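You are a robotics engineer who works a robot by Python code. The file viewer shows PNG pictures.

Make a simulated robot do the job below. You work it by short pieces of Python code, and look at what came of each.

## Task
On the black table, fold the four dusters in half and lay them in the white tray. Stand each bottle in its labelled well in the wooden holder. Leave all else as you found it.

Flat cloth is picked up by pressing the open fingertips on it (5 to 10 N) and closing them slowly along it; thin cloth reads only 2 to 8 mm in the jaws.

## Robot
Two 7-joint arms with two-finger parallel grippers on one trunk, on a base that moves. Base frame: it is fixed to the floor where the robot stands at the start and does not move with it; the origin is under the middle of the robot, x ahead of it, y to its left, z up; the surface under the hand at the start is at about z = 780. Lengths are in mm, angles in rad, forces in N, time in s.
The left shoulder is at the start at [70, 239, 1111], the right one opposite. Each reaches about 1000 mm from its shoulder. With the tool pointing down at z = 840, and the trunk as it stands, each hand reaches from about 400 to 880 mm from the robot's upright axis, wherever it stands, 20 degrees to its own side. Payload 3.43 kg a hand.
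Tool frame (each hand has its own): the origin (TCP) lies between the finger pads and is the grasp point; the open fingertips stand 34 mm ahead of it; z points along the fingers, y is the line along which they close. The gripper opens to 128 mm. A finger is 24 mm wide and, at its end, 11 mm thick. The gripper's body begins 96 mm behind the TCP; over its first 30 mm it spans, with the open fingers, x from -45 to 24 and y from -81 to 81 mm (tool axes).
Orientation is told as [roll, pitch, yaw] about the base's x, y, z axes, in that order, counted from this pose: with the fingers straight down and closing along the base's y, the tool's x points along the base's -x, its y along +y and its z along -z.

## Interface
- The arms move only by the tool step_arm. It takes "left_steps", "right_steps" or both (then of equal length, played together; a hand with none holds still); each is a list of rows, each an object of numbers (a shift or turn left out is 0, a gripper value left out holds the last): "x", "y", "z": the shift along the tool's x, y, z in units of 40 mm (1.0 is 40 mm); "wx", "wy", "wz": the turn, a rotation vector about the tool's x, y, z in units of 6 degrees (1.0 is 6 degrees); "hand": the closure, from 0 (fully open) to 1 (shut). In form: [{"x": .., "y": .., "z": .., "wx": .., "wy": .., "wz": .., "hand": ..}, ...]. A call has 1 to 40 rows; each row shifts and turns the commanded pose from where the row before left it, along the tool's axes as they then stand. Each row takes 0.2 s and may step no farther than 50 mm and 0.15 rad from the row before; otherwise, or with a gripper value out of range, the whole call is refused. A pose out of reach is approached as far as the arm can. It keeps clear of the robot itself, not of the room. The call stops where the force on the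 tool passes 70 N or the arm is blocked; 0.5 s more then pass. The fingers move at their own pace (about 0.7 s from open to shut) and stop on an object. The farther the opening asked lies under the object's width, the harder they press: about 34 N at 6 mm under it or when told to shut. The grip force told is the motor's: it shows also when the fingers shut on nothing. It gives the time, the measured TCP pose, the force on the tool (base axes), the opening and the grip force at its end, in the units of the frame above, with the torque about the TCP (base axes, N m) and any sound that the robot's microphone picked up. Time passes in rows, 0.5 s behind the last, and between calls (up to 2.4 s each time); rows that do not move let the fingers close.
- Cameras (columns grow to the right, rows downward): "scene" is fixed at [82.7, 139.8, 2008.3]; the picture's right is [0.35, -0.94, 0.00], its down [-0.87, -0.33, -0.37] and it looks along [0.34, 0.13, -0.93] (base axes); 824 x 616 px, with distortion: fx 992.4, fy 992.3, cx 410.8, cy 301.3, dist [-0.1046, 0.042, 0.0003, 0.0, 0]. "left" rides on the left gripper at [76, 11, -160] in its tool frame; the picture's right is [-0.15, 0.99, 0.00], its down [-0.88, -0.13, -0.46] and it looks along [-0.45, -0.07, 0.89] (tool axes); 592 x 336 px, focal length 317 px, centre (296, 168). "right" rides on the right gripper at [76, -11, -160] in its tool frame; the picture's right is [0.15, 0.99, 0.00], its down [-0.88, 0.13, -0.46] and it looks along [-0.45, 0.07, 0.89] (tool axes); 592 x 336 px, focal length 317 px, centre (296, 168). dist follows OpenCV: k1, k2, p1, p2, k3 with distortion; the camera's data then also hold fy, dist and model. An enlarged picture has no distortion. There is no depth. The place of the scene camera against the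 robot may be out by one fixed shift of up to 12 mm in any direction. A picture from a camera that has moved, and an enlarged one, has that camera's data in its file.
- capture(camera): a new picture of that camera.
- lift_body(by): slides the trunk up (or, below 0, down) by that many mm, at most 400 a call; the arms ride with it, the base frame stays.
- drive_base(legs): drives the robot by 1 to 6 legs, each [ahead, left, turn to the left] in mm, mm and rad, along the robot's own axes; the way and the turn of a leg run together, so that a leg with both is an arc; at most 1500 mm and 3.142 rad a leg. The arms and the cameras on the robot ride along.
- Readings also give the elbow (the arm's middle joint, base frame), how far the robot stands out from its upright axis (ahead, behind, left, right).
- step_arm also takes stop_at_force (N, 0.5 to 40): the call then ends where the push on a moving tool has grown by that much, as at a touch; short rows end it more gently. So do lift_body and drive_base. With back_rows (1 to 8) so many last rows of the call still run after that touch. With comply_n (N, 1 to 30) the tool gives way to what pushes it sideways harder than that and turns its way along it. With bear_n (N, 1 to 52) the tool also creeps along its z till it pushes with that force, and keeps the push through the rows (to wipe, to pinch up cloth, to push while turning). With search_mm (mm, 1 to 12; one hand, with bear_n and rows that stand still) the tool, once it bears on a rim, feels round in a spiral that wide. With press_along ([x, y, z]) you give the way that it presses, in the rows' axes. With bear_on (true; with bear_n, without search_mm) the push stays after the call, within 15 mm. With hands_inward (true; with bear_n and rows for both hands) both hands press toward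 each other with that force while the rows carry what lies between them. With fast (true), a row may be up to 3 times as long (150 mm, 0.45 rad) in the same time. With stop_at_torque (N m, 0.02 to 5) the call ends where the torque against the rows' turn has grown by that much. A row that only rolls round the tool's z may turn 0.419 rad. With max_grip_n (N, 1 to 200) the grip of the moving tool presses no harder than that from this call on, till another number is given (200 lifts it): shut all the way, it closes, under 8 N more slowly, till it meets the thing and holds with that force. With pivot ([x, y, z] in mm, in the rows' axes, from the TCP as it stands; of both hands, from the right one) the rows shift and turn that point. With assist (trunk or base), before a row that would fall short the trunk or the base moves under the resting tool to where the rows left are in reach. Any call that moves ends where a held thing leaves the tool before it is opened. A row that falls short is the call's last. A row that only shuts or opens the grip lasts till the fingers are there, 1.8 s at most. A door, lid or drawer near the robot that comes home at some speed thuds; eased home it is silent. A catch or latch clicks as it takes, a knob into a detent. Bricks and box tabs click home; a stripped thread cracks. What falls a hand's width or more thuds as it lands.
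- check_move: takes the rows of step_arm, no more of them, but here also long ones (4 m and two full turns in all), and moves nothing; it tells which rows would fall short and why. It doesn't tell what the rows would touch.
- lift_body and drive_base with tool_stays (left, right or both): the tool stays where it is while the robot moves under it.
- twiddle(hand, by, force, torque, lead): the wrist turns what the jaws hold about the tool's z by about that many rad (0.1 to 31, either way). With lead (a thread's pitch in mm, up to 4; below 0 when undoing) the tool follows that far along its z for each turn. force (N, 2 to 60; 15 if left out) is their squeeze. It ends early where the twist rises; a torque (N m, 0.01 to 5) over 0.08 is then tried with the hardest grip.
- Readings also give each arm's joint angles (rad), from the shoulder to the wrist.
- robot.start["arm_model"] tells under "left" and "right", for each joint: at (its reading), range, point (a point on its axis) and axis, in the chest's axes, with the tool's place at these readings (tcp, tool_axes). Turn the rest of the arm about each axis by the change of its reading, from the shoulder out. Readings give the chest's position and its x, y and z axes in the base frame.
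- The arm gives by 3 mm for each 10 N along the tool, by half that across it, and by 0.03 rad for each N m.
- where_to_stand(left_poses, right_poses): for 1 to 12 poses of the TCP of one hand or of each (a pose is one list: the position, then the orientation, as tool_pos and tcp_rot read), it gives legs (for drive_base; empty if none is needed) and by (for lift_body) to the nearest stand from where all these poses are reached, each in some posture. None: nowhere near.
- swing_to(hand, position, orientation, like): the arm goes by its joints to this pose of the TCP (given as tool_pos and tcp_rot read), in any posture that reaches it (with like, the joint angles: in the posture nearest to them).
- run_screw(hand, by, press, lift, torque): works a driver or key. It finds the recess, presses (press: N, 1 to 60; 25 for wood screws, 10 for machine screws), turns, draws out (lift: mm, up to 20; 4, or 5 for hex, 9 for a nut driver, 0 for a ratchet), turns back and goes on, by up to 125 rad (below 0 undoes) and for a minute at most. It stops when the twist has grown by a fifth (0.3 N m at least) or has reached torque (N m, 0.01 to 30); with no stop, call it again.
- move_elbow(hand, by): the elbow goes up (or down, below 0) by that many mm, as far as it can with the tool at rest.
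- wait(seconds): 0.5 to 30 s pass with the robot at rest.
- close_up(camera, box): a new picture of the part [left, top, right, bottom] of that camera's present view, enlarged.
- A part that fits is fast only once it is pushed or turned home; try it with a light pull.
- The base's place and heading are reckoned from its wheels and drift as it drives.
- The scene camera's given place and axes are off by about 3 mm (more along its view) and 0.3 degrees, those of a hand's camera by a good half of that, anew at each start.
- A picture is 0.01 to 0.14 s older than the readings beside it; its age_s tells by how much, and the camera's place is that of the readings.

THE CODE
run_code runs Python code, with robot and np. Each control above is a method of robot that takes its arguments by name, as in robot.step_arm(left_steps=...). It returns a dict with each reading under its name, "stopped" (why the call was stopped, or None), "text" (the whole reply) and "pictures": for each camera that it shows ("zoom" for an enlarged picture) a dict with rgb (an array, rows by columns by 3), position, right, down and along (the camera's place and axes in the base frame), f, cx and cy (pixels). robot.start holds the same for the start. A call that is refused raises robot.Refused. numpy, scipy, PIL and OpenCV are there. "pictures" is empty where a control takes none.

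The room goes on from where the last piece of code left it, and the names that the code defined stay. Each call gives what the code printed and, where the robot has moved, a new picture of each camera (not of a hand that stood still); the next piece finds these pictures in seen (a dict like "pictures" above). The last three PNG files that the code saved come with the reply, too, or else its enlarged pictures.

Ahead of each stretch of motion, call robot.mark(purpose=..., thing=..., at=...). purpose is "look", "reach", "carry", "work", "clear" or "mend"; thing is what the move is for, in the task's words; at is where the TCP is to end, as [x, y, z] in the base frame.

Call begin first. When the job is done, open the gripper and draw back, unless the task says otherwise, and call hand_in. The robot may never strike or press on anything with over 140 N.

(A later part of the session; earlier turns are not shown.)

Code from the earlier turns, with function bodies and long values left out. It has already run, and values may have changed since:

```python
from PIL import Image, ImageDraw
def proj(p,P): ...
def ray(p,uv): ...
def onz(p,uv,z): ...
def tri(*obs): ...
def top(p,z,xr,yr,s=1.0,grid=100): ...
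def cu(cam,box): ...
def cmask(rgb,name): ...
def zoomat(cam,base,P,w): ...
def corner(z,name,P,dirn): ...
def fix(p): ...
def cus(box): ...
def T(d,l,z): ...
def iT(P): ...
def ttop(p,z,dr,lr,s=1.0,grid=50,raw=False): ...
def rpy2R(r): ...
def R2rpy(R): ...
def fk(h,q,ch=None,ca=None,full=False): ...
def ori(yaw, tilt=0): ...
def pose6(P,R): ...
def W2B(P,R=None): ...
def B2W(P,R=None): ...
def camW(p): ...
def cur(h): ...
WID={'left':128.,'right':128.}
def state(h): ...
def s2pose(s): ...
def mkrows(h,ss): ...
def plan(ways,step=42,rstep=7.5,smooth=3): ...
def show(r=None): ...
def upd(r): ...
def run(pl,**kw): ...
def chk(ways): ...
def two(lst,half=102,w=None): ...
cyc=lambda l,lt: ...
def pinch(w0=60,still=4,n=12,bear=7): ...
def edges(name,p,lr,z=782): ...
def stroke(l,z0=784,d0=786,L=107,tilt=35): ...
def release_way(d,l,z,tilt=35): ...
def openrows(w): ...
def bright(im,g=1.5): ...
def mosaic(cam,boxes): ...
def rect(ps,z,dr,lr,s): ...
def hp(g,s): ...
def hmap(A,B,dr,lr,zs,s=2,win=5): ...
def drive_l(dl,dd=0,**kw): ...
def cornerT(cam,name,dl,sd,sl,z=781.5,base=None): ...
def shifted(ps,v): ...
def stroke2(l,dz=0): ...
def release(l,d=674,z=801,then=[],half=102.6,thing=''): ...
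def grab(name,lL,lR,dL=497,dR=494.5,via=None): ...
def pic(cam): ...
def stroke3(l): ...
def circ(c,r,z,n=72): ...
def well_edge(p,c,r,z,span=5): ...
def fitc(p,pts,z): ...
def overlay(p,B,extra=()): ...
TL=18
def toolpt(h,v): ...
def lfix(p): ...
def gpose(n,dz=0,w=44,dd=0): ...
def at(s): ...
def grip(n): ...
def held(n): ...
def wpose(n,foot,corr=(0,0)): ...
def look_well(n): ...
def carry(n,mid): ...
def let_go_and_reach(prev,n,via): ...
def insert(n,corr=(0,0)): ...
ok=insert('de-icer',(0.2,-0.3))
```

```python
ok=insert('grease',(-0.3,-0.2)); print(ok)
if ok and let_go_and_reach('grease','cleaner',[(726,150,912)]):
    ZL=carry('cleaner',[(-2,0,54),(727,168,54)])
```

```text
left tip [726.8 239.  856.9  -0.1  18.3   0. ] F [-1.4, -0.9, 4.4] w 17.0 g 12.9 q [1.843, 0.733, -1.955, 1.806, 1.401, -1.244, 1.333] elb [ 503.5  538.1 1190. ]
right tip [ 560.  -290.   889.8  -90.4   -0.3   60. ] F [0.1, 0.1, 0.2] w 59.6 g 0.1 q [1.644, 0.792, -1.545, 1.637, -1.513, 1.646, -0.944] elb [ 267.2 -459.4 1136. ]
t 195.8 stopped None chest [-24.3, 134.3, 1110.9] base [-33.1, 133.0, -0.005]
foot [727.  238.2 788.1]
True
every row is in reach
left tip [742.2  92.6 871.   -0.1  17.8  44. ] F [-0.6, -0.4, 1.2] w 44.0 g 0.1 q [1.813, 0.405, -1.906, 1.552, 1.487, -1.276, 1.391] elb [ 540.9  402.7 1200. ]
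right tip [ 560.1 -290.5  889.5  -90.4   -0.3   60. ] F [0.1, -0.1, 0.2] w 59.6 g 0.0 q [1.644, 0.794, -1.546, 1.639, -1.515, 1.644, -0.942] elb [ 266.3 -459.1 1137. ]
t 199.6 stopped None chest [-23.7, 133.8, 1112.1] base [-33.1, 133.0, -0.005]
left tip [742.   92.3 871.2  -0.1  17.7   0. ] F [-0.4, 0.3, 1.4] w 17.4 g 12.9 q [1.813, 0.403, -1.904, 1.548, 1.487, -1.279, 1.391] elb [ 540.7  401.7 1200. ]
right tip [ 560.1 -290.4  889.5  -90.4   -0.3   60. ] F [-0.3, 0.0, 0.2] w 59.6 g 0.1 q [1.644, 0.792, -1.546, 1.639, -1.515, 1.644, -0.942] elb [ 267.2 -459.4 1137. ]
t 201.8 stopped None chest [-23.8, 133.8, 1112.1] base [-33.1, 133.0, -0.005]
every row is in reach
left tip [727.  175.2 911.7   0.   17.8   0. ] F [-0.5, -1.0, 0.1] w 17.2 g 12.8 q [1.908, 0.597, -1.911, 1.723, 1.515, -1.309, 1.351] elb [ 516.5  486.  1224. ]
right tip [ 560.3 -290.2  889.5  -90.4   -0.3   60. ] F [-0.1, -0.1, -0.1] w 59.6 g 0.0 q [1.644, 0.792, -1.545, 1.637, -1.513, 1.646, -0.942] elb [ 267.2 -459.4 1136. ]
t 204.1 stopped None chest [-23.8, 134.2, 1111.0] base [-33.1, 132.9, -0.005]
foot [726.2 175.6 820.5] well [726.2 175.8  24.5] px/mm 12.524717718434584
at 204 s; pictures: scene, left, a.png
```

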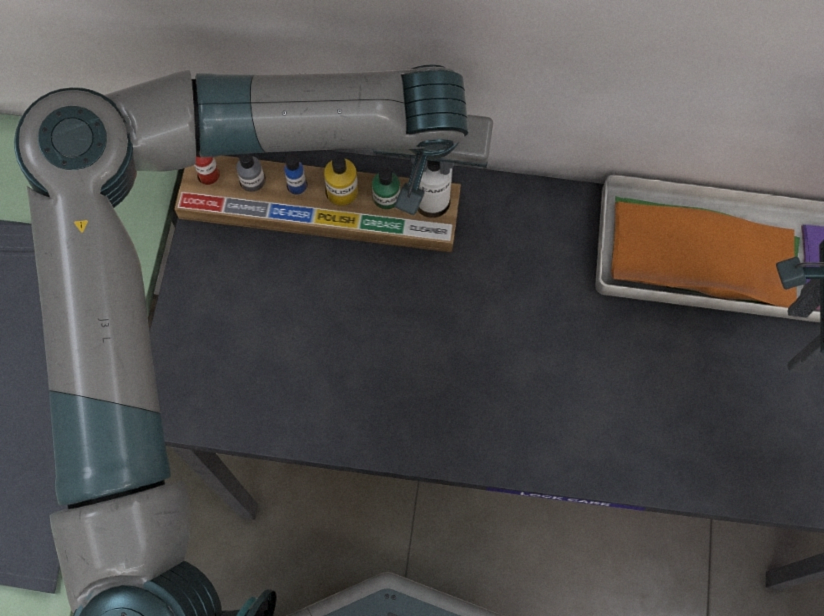

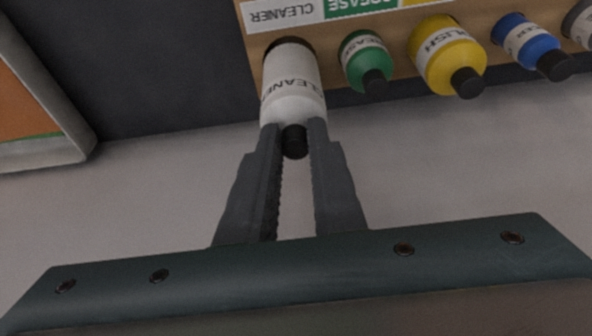

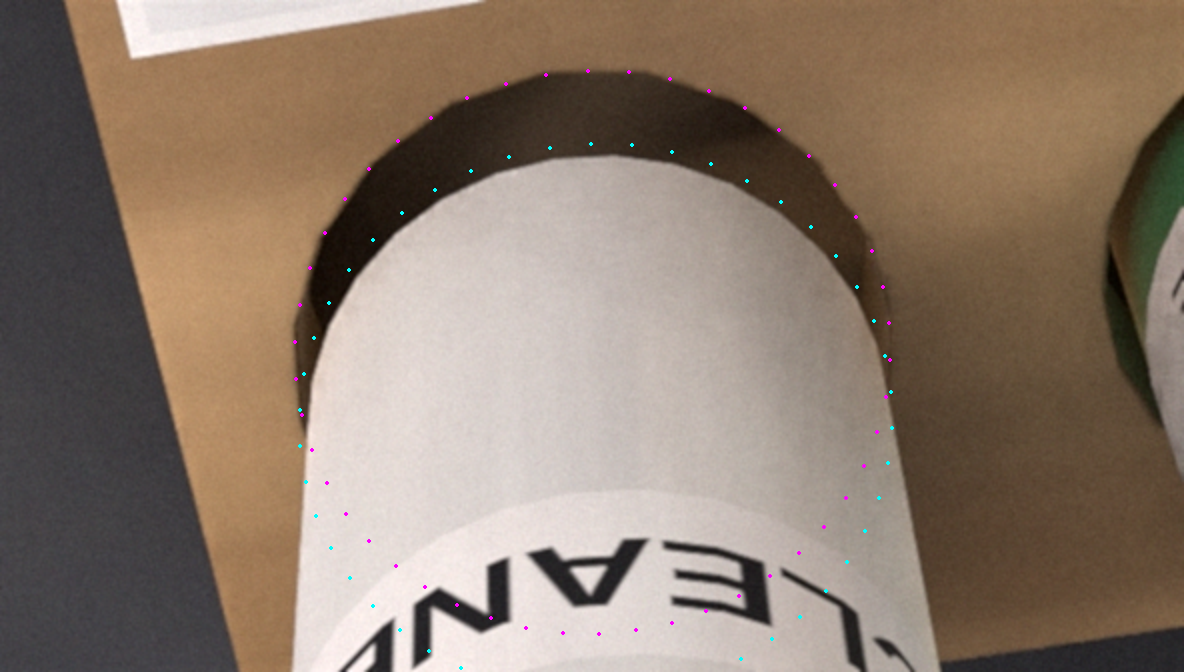

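```python
ok=insert('cleaner',(-0.4,-0.1)); print(ok)
if ok:
    s=state('left'); WID['left']=44.
    way=[(s[0]-12,s[1],s[2]+42,0,TL,44),(540,190,960,0,TL,128)]
    robot.mark(purpose='clear',thing='cleaner bottle',at=at(way[-1]))
    upd(robot.step_arm(left_steps=[dict(hand=1-44/128)]))
    pl=plan({'left':way},step=[18,42],smooth=3); run(pl); show()
    z1=cus([165,120,475,260]); z2=cus([590,165,824,325])
    Image.fromarray(bright(z1['rgb'],1.3)).save('a.png'); Image.fromarray(bright(z2['rgb'],1.3)).save('b.png')
    z3=cu('right',[330,0,592,245]); Image.fromarray(bright(z3['rgb'],1.3)).resize((1184,672)).save('c.png')
```

```text
left tip [727.2 175.3 879.1   0.   17.8   0. ] F [-1.3, -1.1, 1.9] w 17.2 g 12.4 q [1.857, 0.599, -1.923, 1.733, 1.461, -1.276, 1.377] elb [ 521.3  485.  1206. ]
right tip [ 560.2 -290.2  889.6  -90.4   -0.3   60. ] F [-0.3, -0.4, 0.2] w 59.6 g 0.0 q [1.644, 0.792, -1.545, 1.637, -1.513, 1.646, -0.942] elb [ 267.2 -459.4 1136. ]
t 206.4 stopped None chest [-23.9, 134.2, 1111.0] base [-33.1, 133.0, -0.005]
foot [726.3 175.5 787.9]
True
left tip [540.2 190.5 959.3   0.   18.  128. ] F [-0.6, -1.0, 0.4] w 128.0 g 0.0 q [2.082, 0.681, -1.841, 2.29, 1.593, -1.426, 1.803] elb [ 481.8  523.5 1276. ]
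right tip [ 560.2 -290.1  889.6  -90.4   -0.3   60. ] F [0.1, 0.1, 0.3] w 59.6 g 0.2 q [1.646, 0.792, -1.545, 1.635, -1.513, 1.646, -0.944] elb [ 267.4 -458.4 1136. ]
t 210.2 stopped None chest [-24.4, 134.3, 1110.4] base [-33.1, 133.0, -0.005]
at 210 s; pictures: scene, left, a.png, b.png, c.png
```

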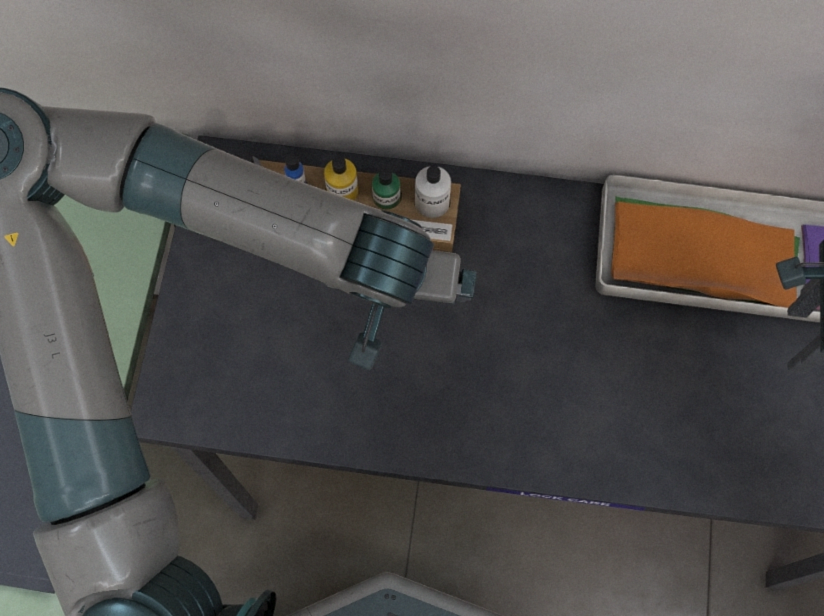

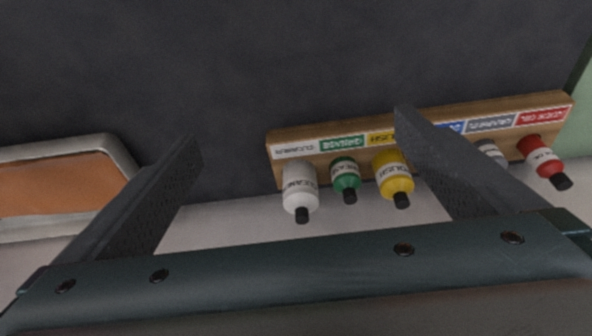

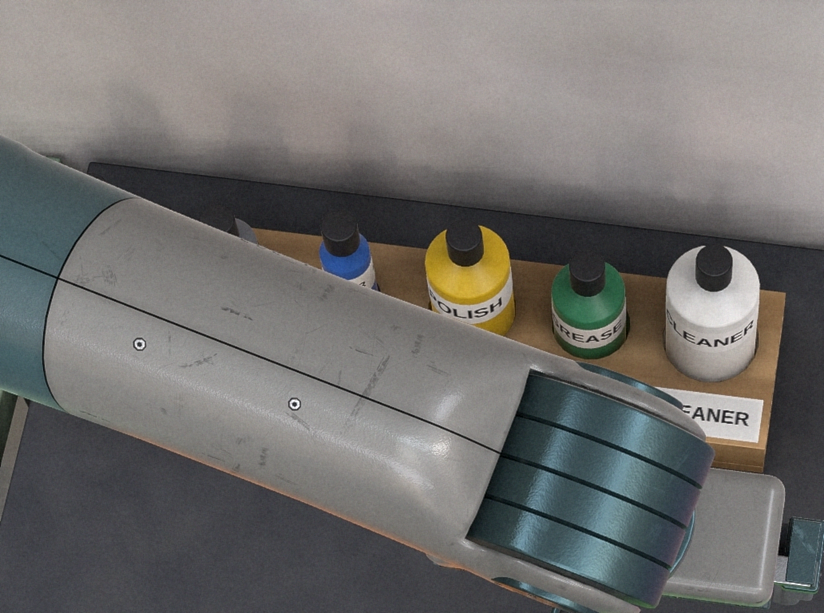

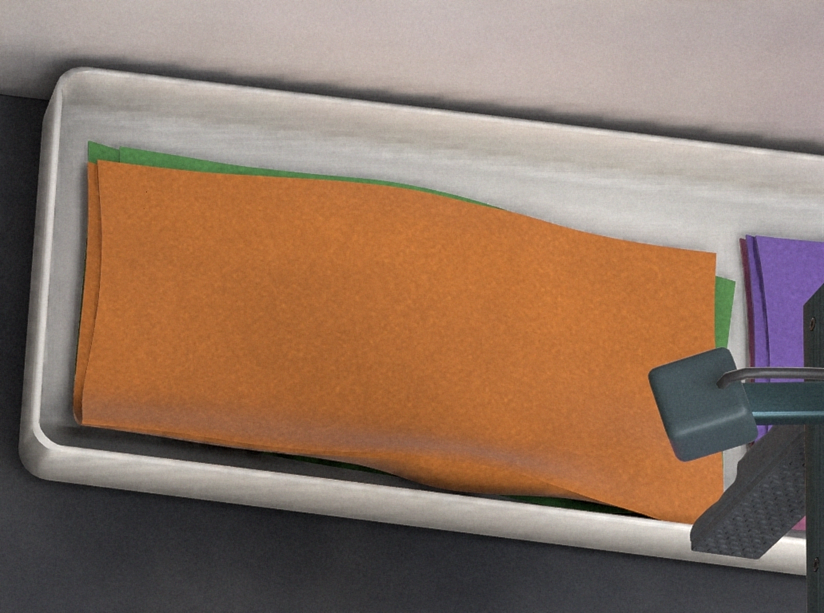

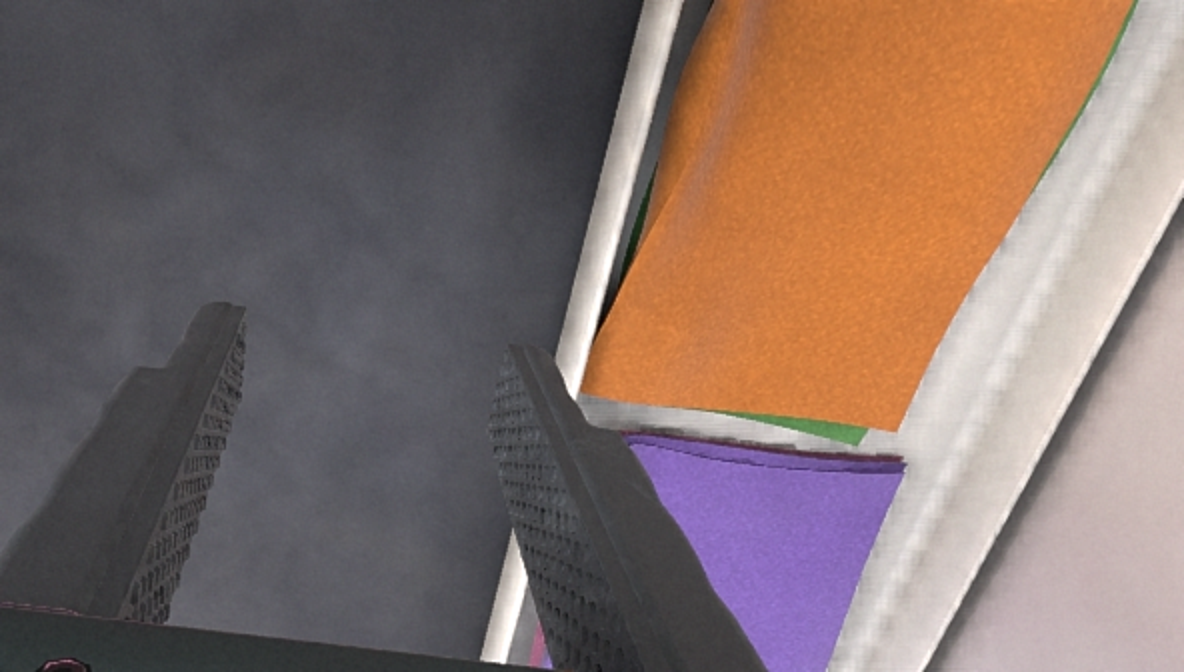

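```python
way=[(470,-300,965,-90,0,128)]
pl=plan({'right':way},step=40,smooth=3)
robot.mark(purpose='clear',thing='dusters in the tray',at=at(way[-1]))
run(pl); show()
z2=cus([590,165,824,325]); ttop(z2,792,(620,820),(-370,-40),3).save('b.png')
z3=cu('right',[400,20,592,245]); Image.fromarray(bright(z3['rgb'],1.2)).resize((1184,672)).save('c.png')
z4=cu('left',[255,80,592,235]); Image.fromarray(bright(z4['rgb'],1.3)).resize((1184,672)).save('a.png')
```

```text
left tip [540.1 189.3 959.5   0.   18.  128. ] F [-0.2, -0.6, 0.3] w 128.0 g 0.1 q [2.08, 0.677, -1.84, 2.288, 1.595, -1.426, 1.803] elb [ 482.8  523.3 1276. ]
right tip [ 469.7 -300.4  964.8  -89.8   -0.1  128. ] F [0.4, -0.2, -0.8] w 127.6 g 0.0 q [1.754, 0.96, -1.47, 1.89, -1.391, 1.772, -0.845] elb [ 201.9 -495.  1164. ]
t 212.0 stopped None chest [-24.7, 134.0, 1110.4] base [-33.1, 133.0, -0.005]
at 212 s; pictures: scene, right, b.png, c.png, a.png
```

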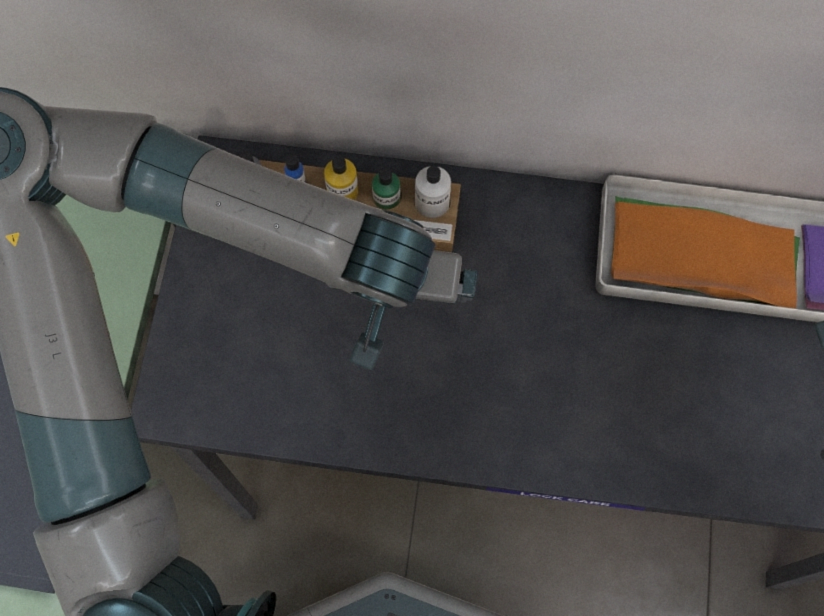

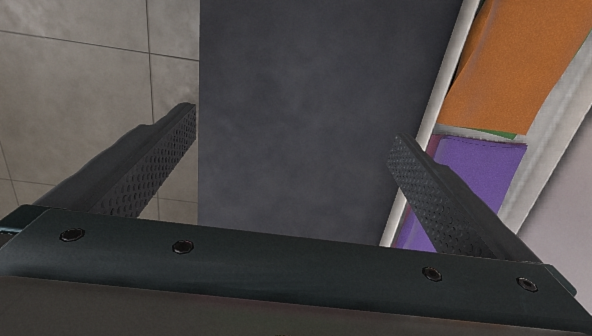

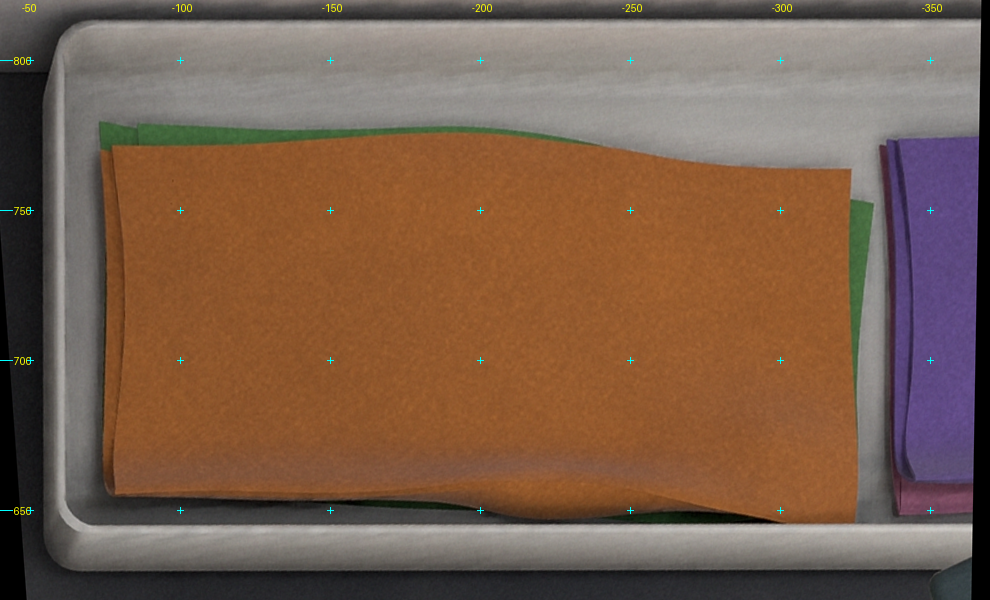

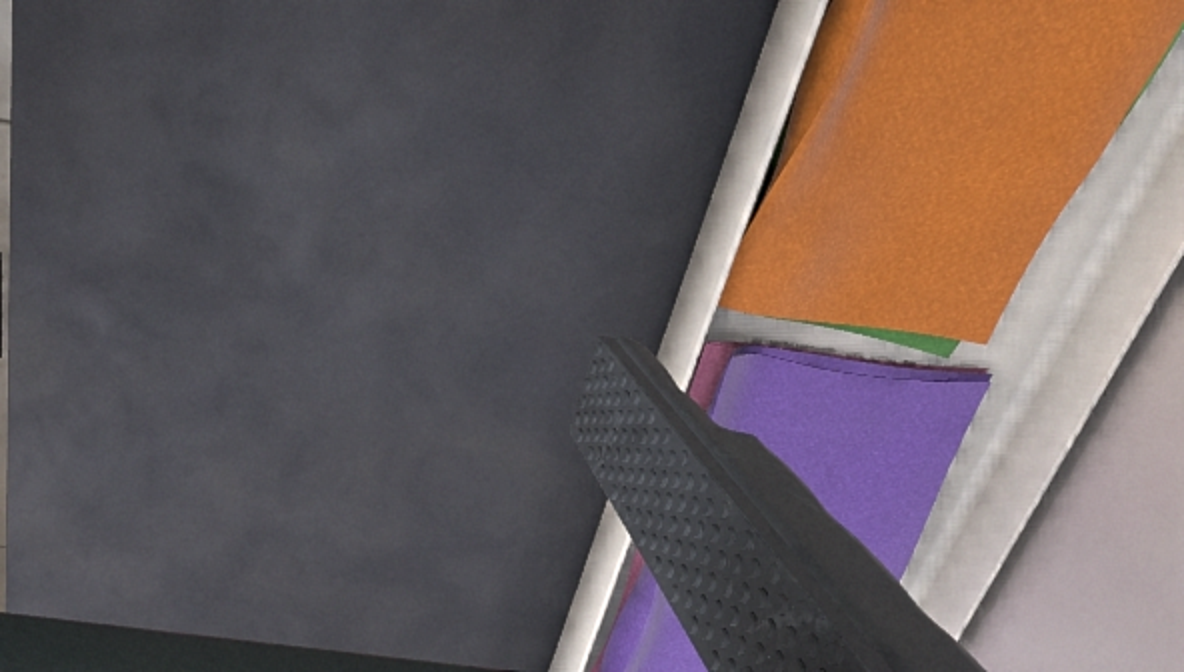

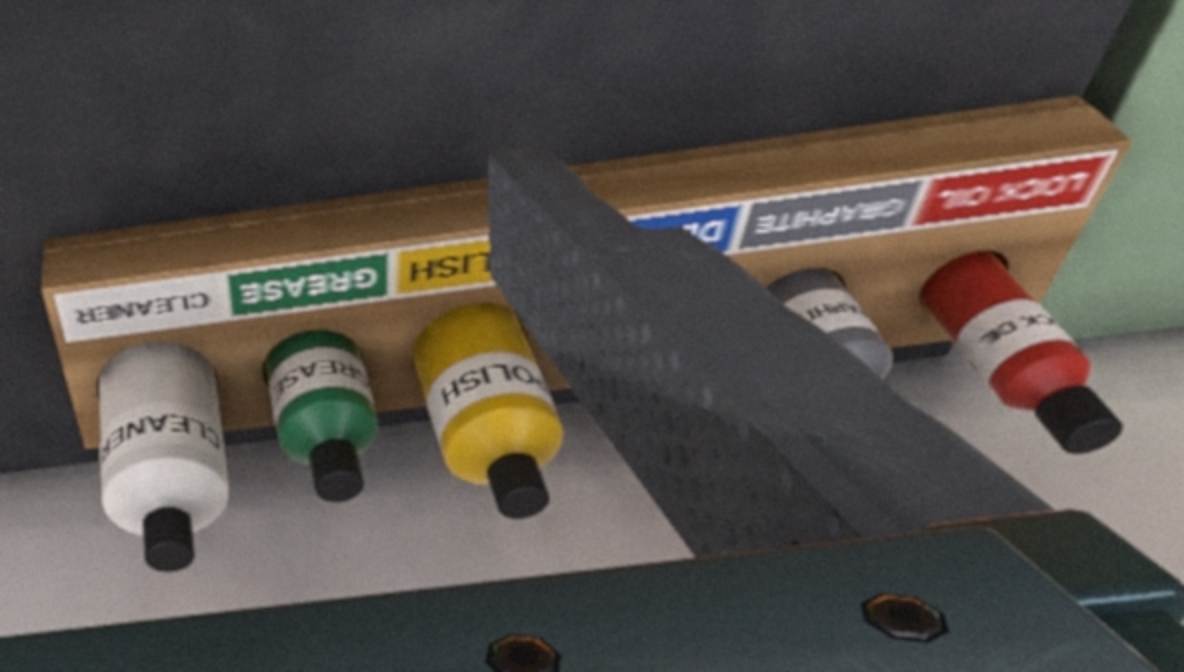

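Request:
hand_in()

```text
Handed in.
```

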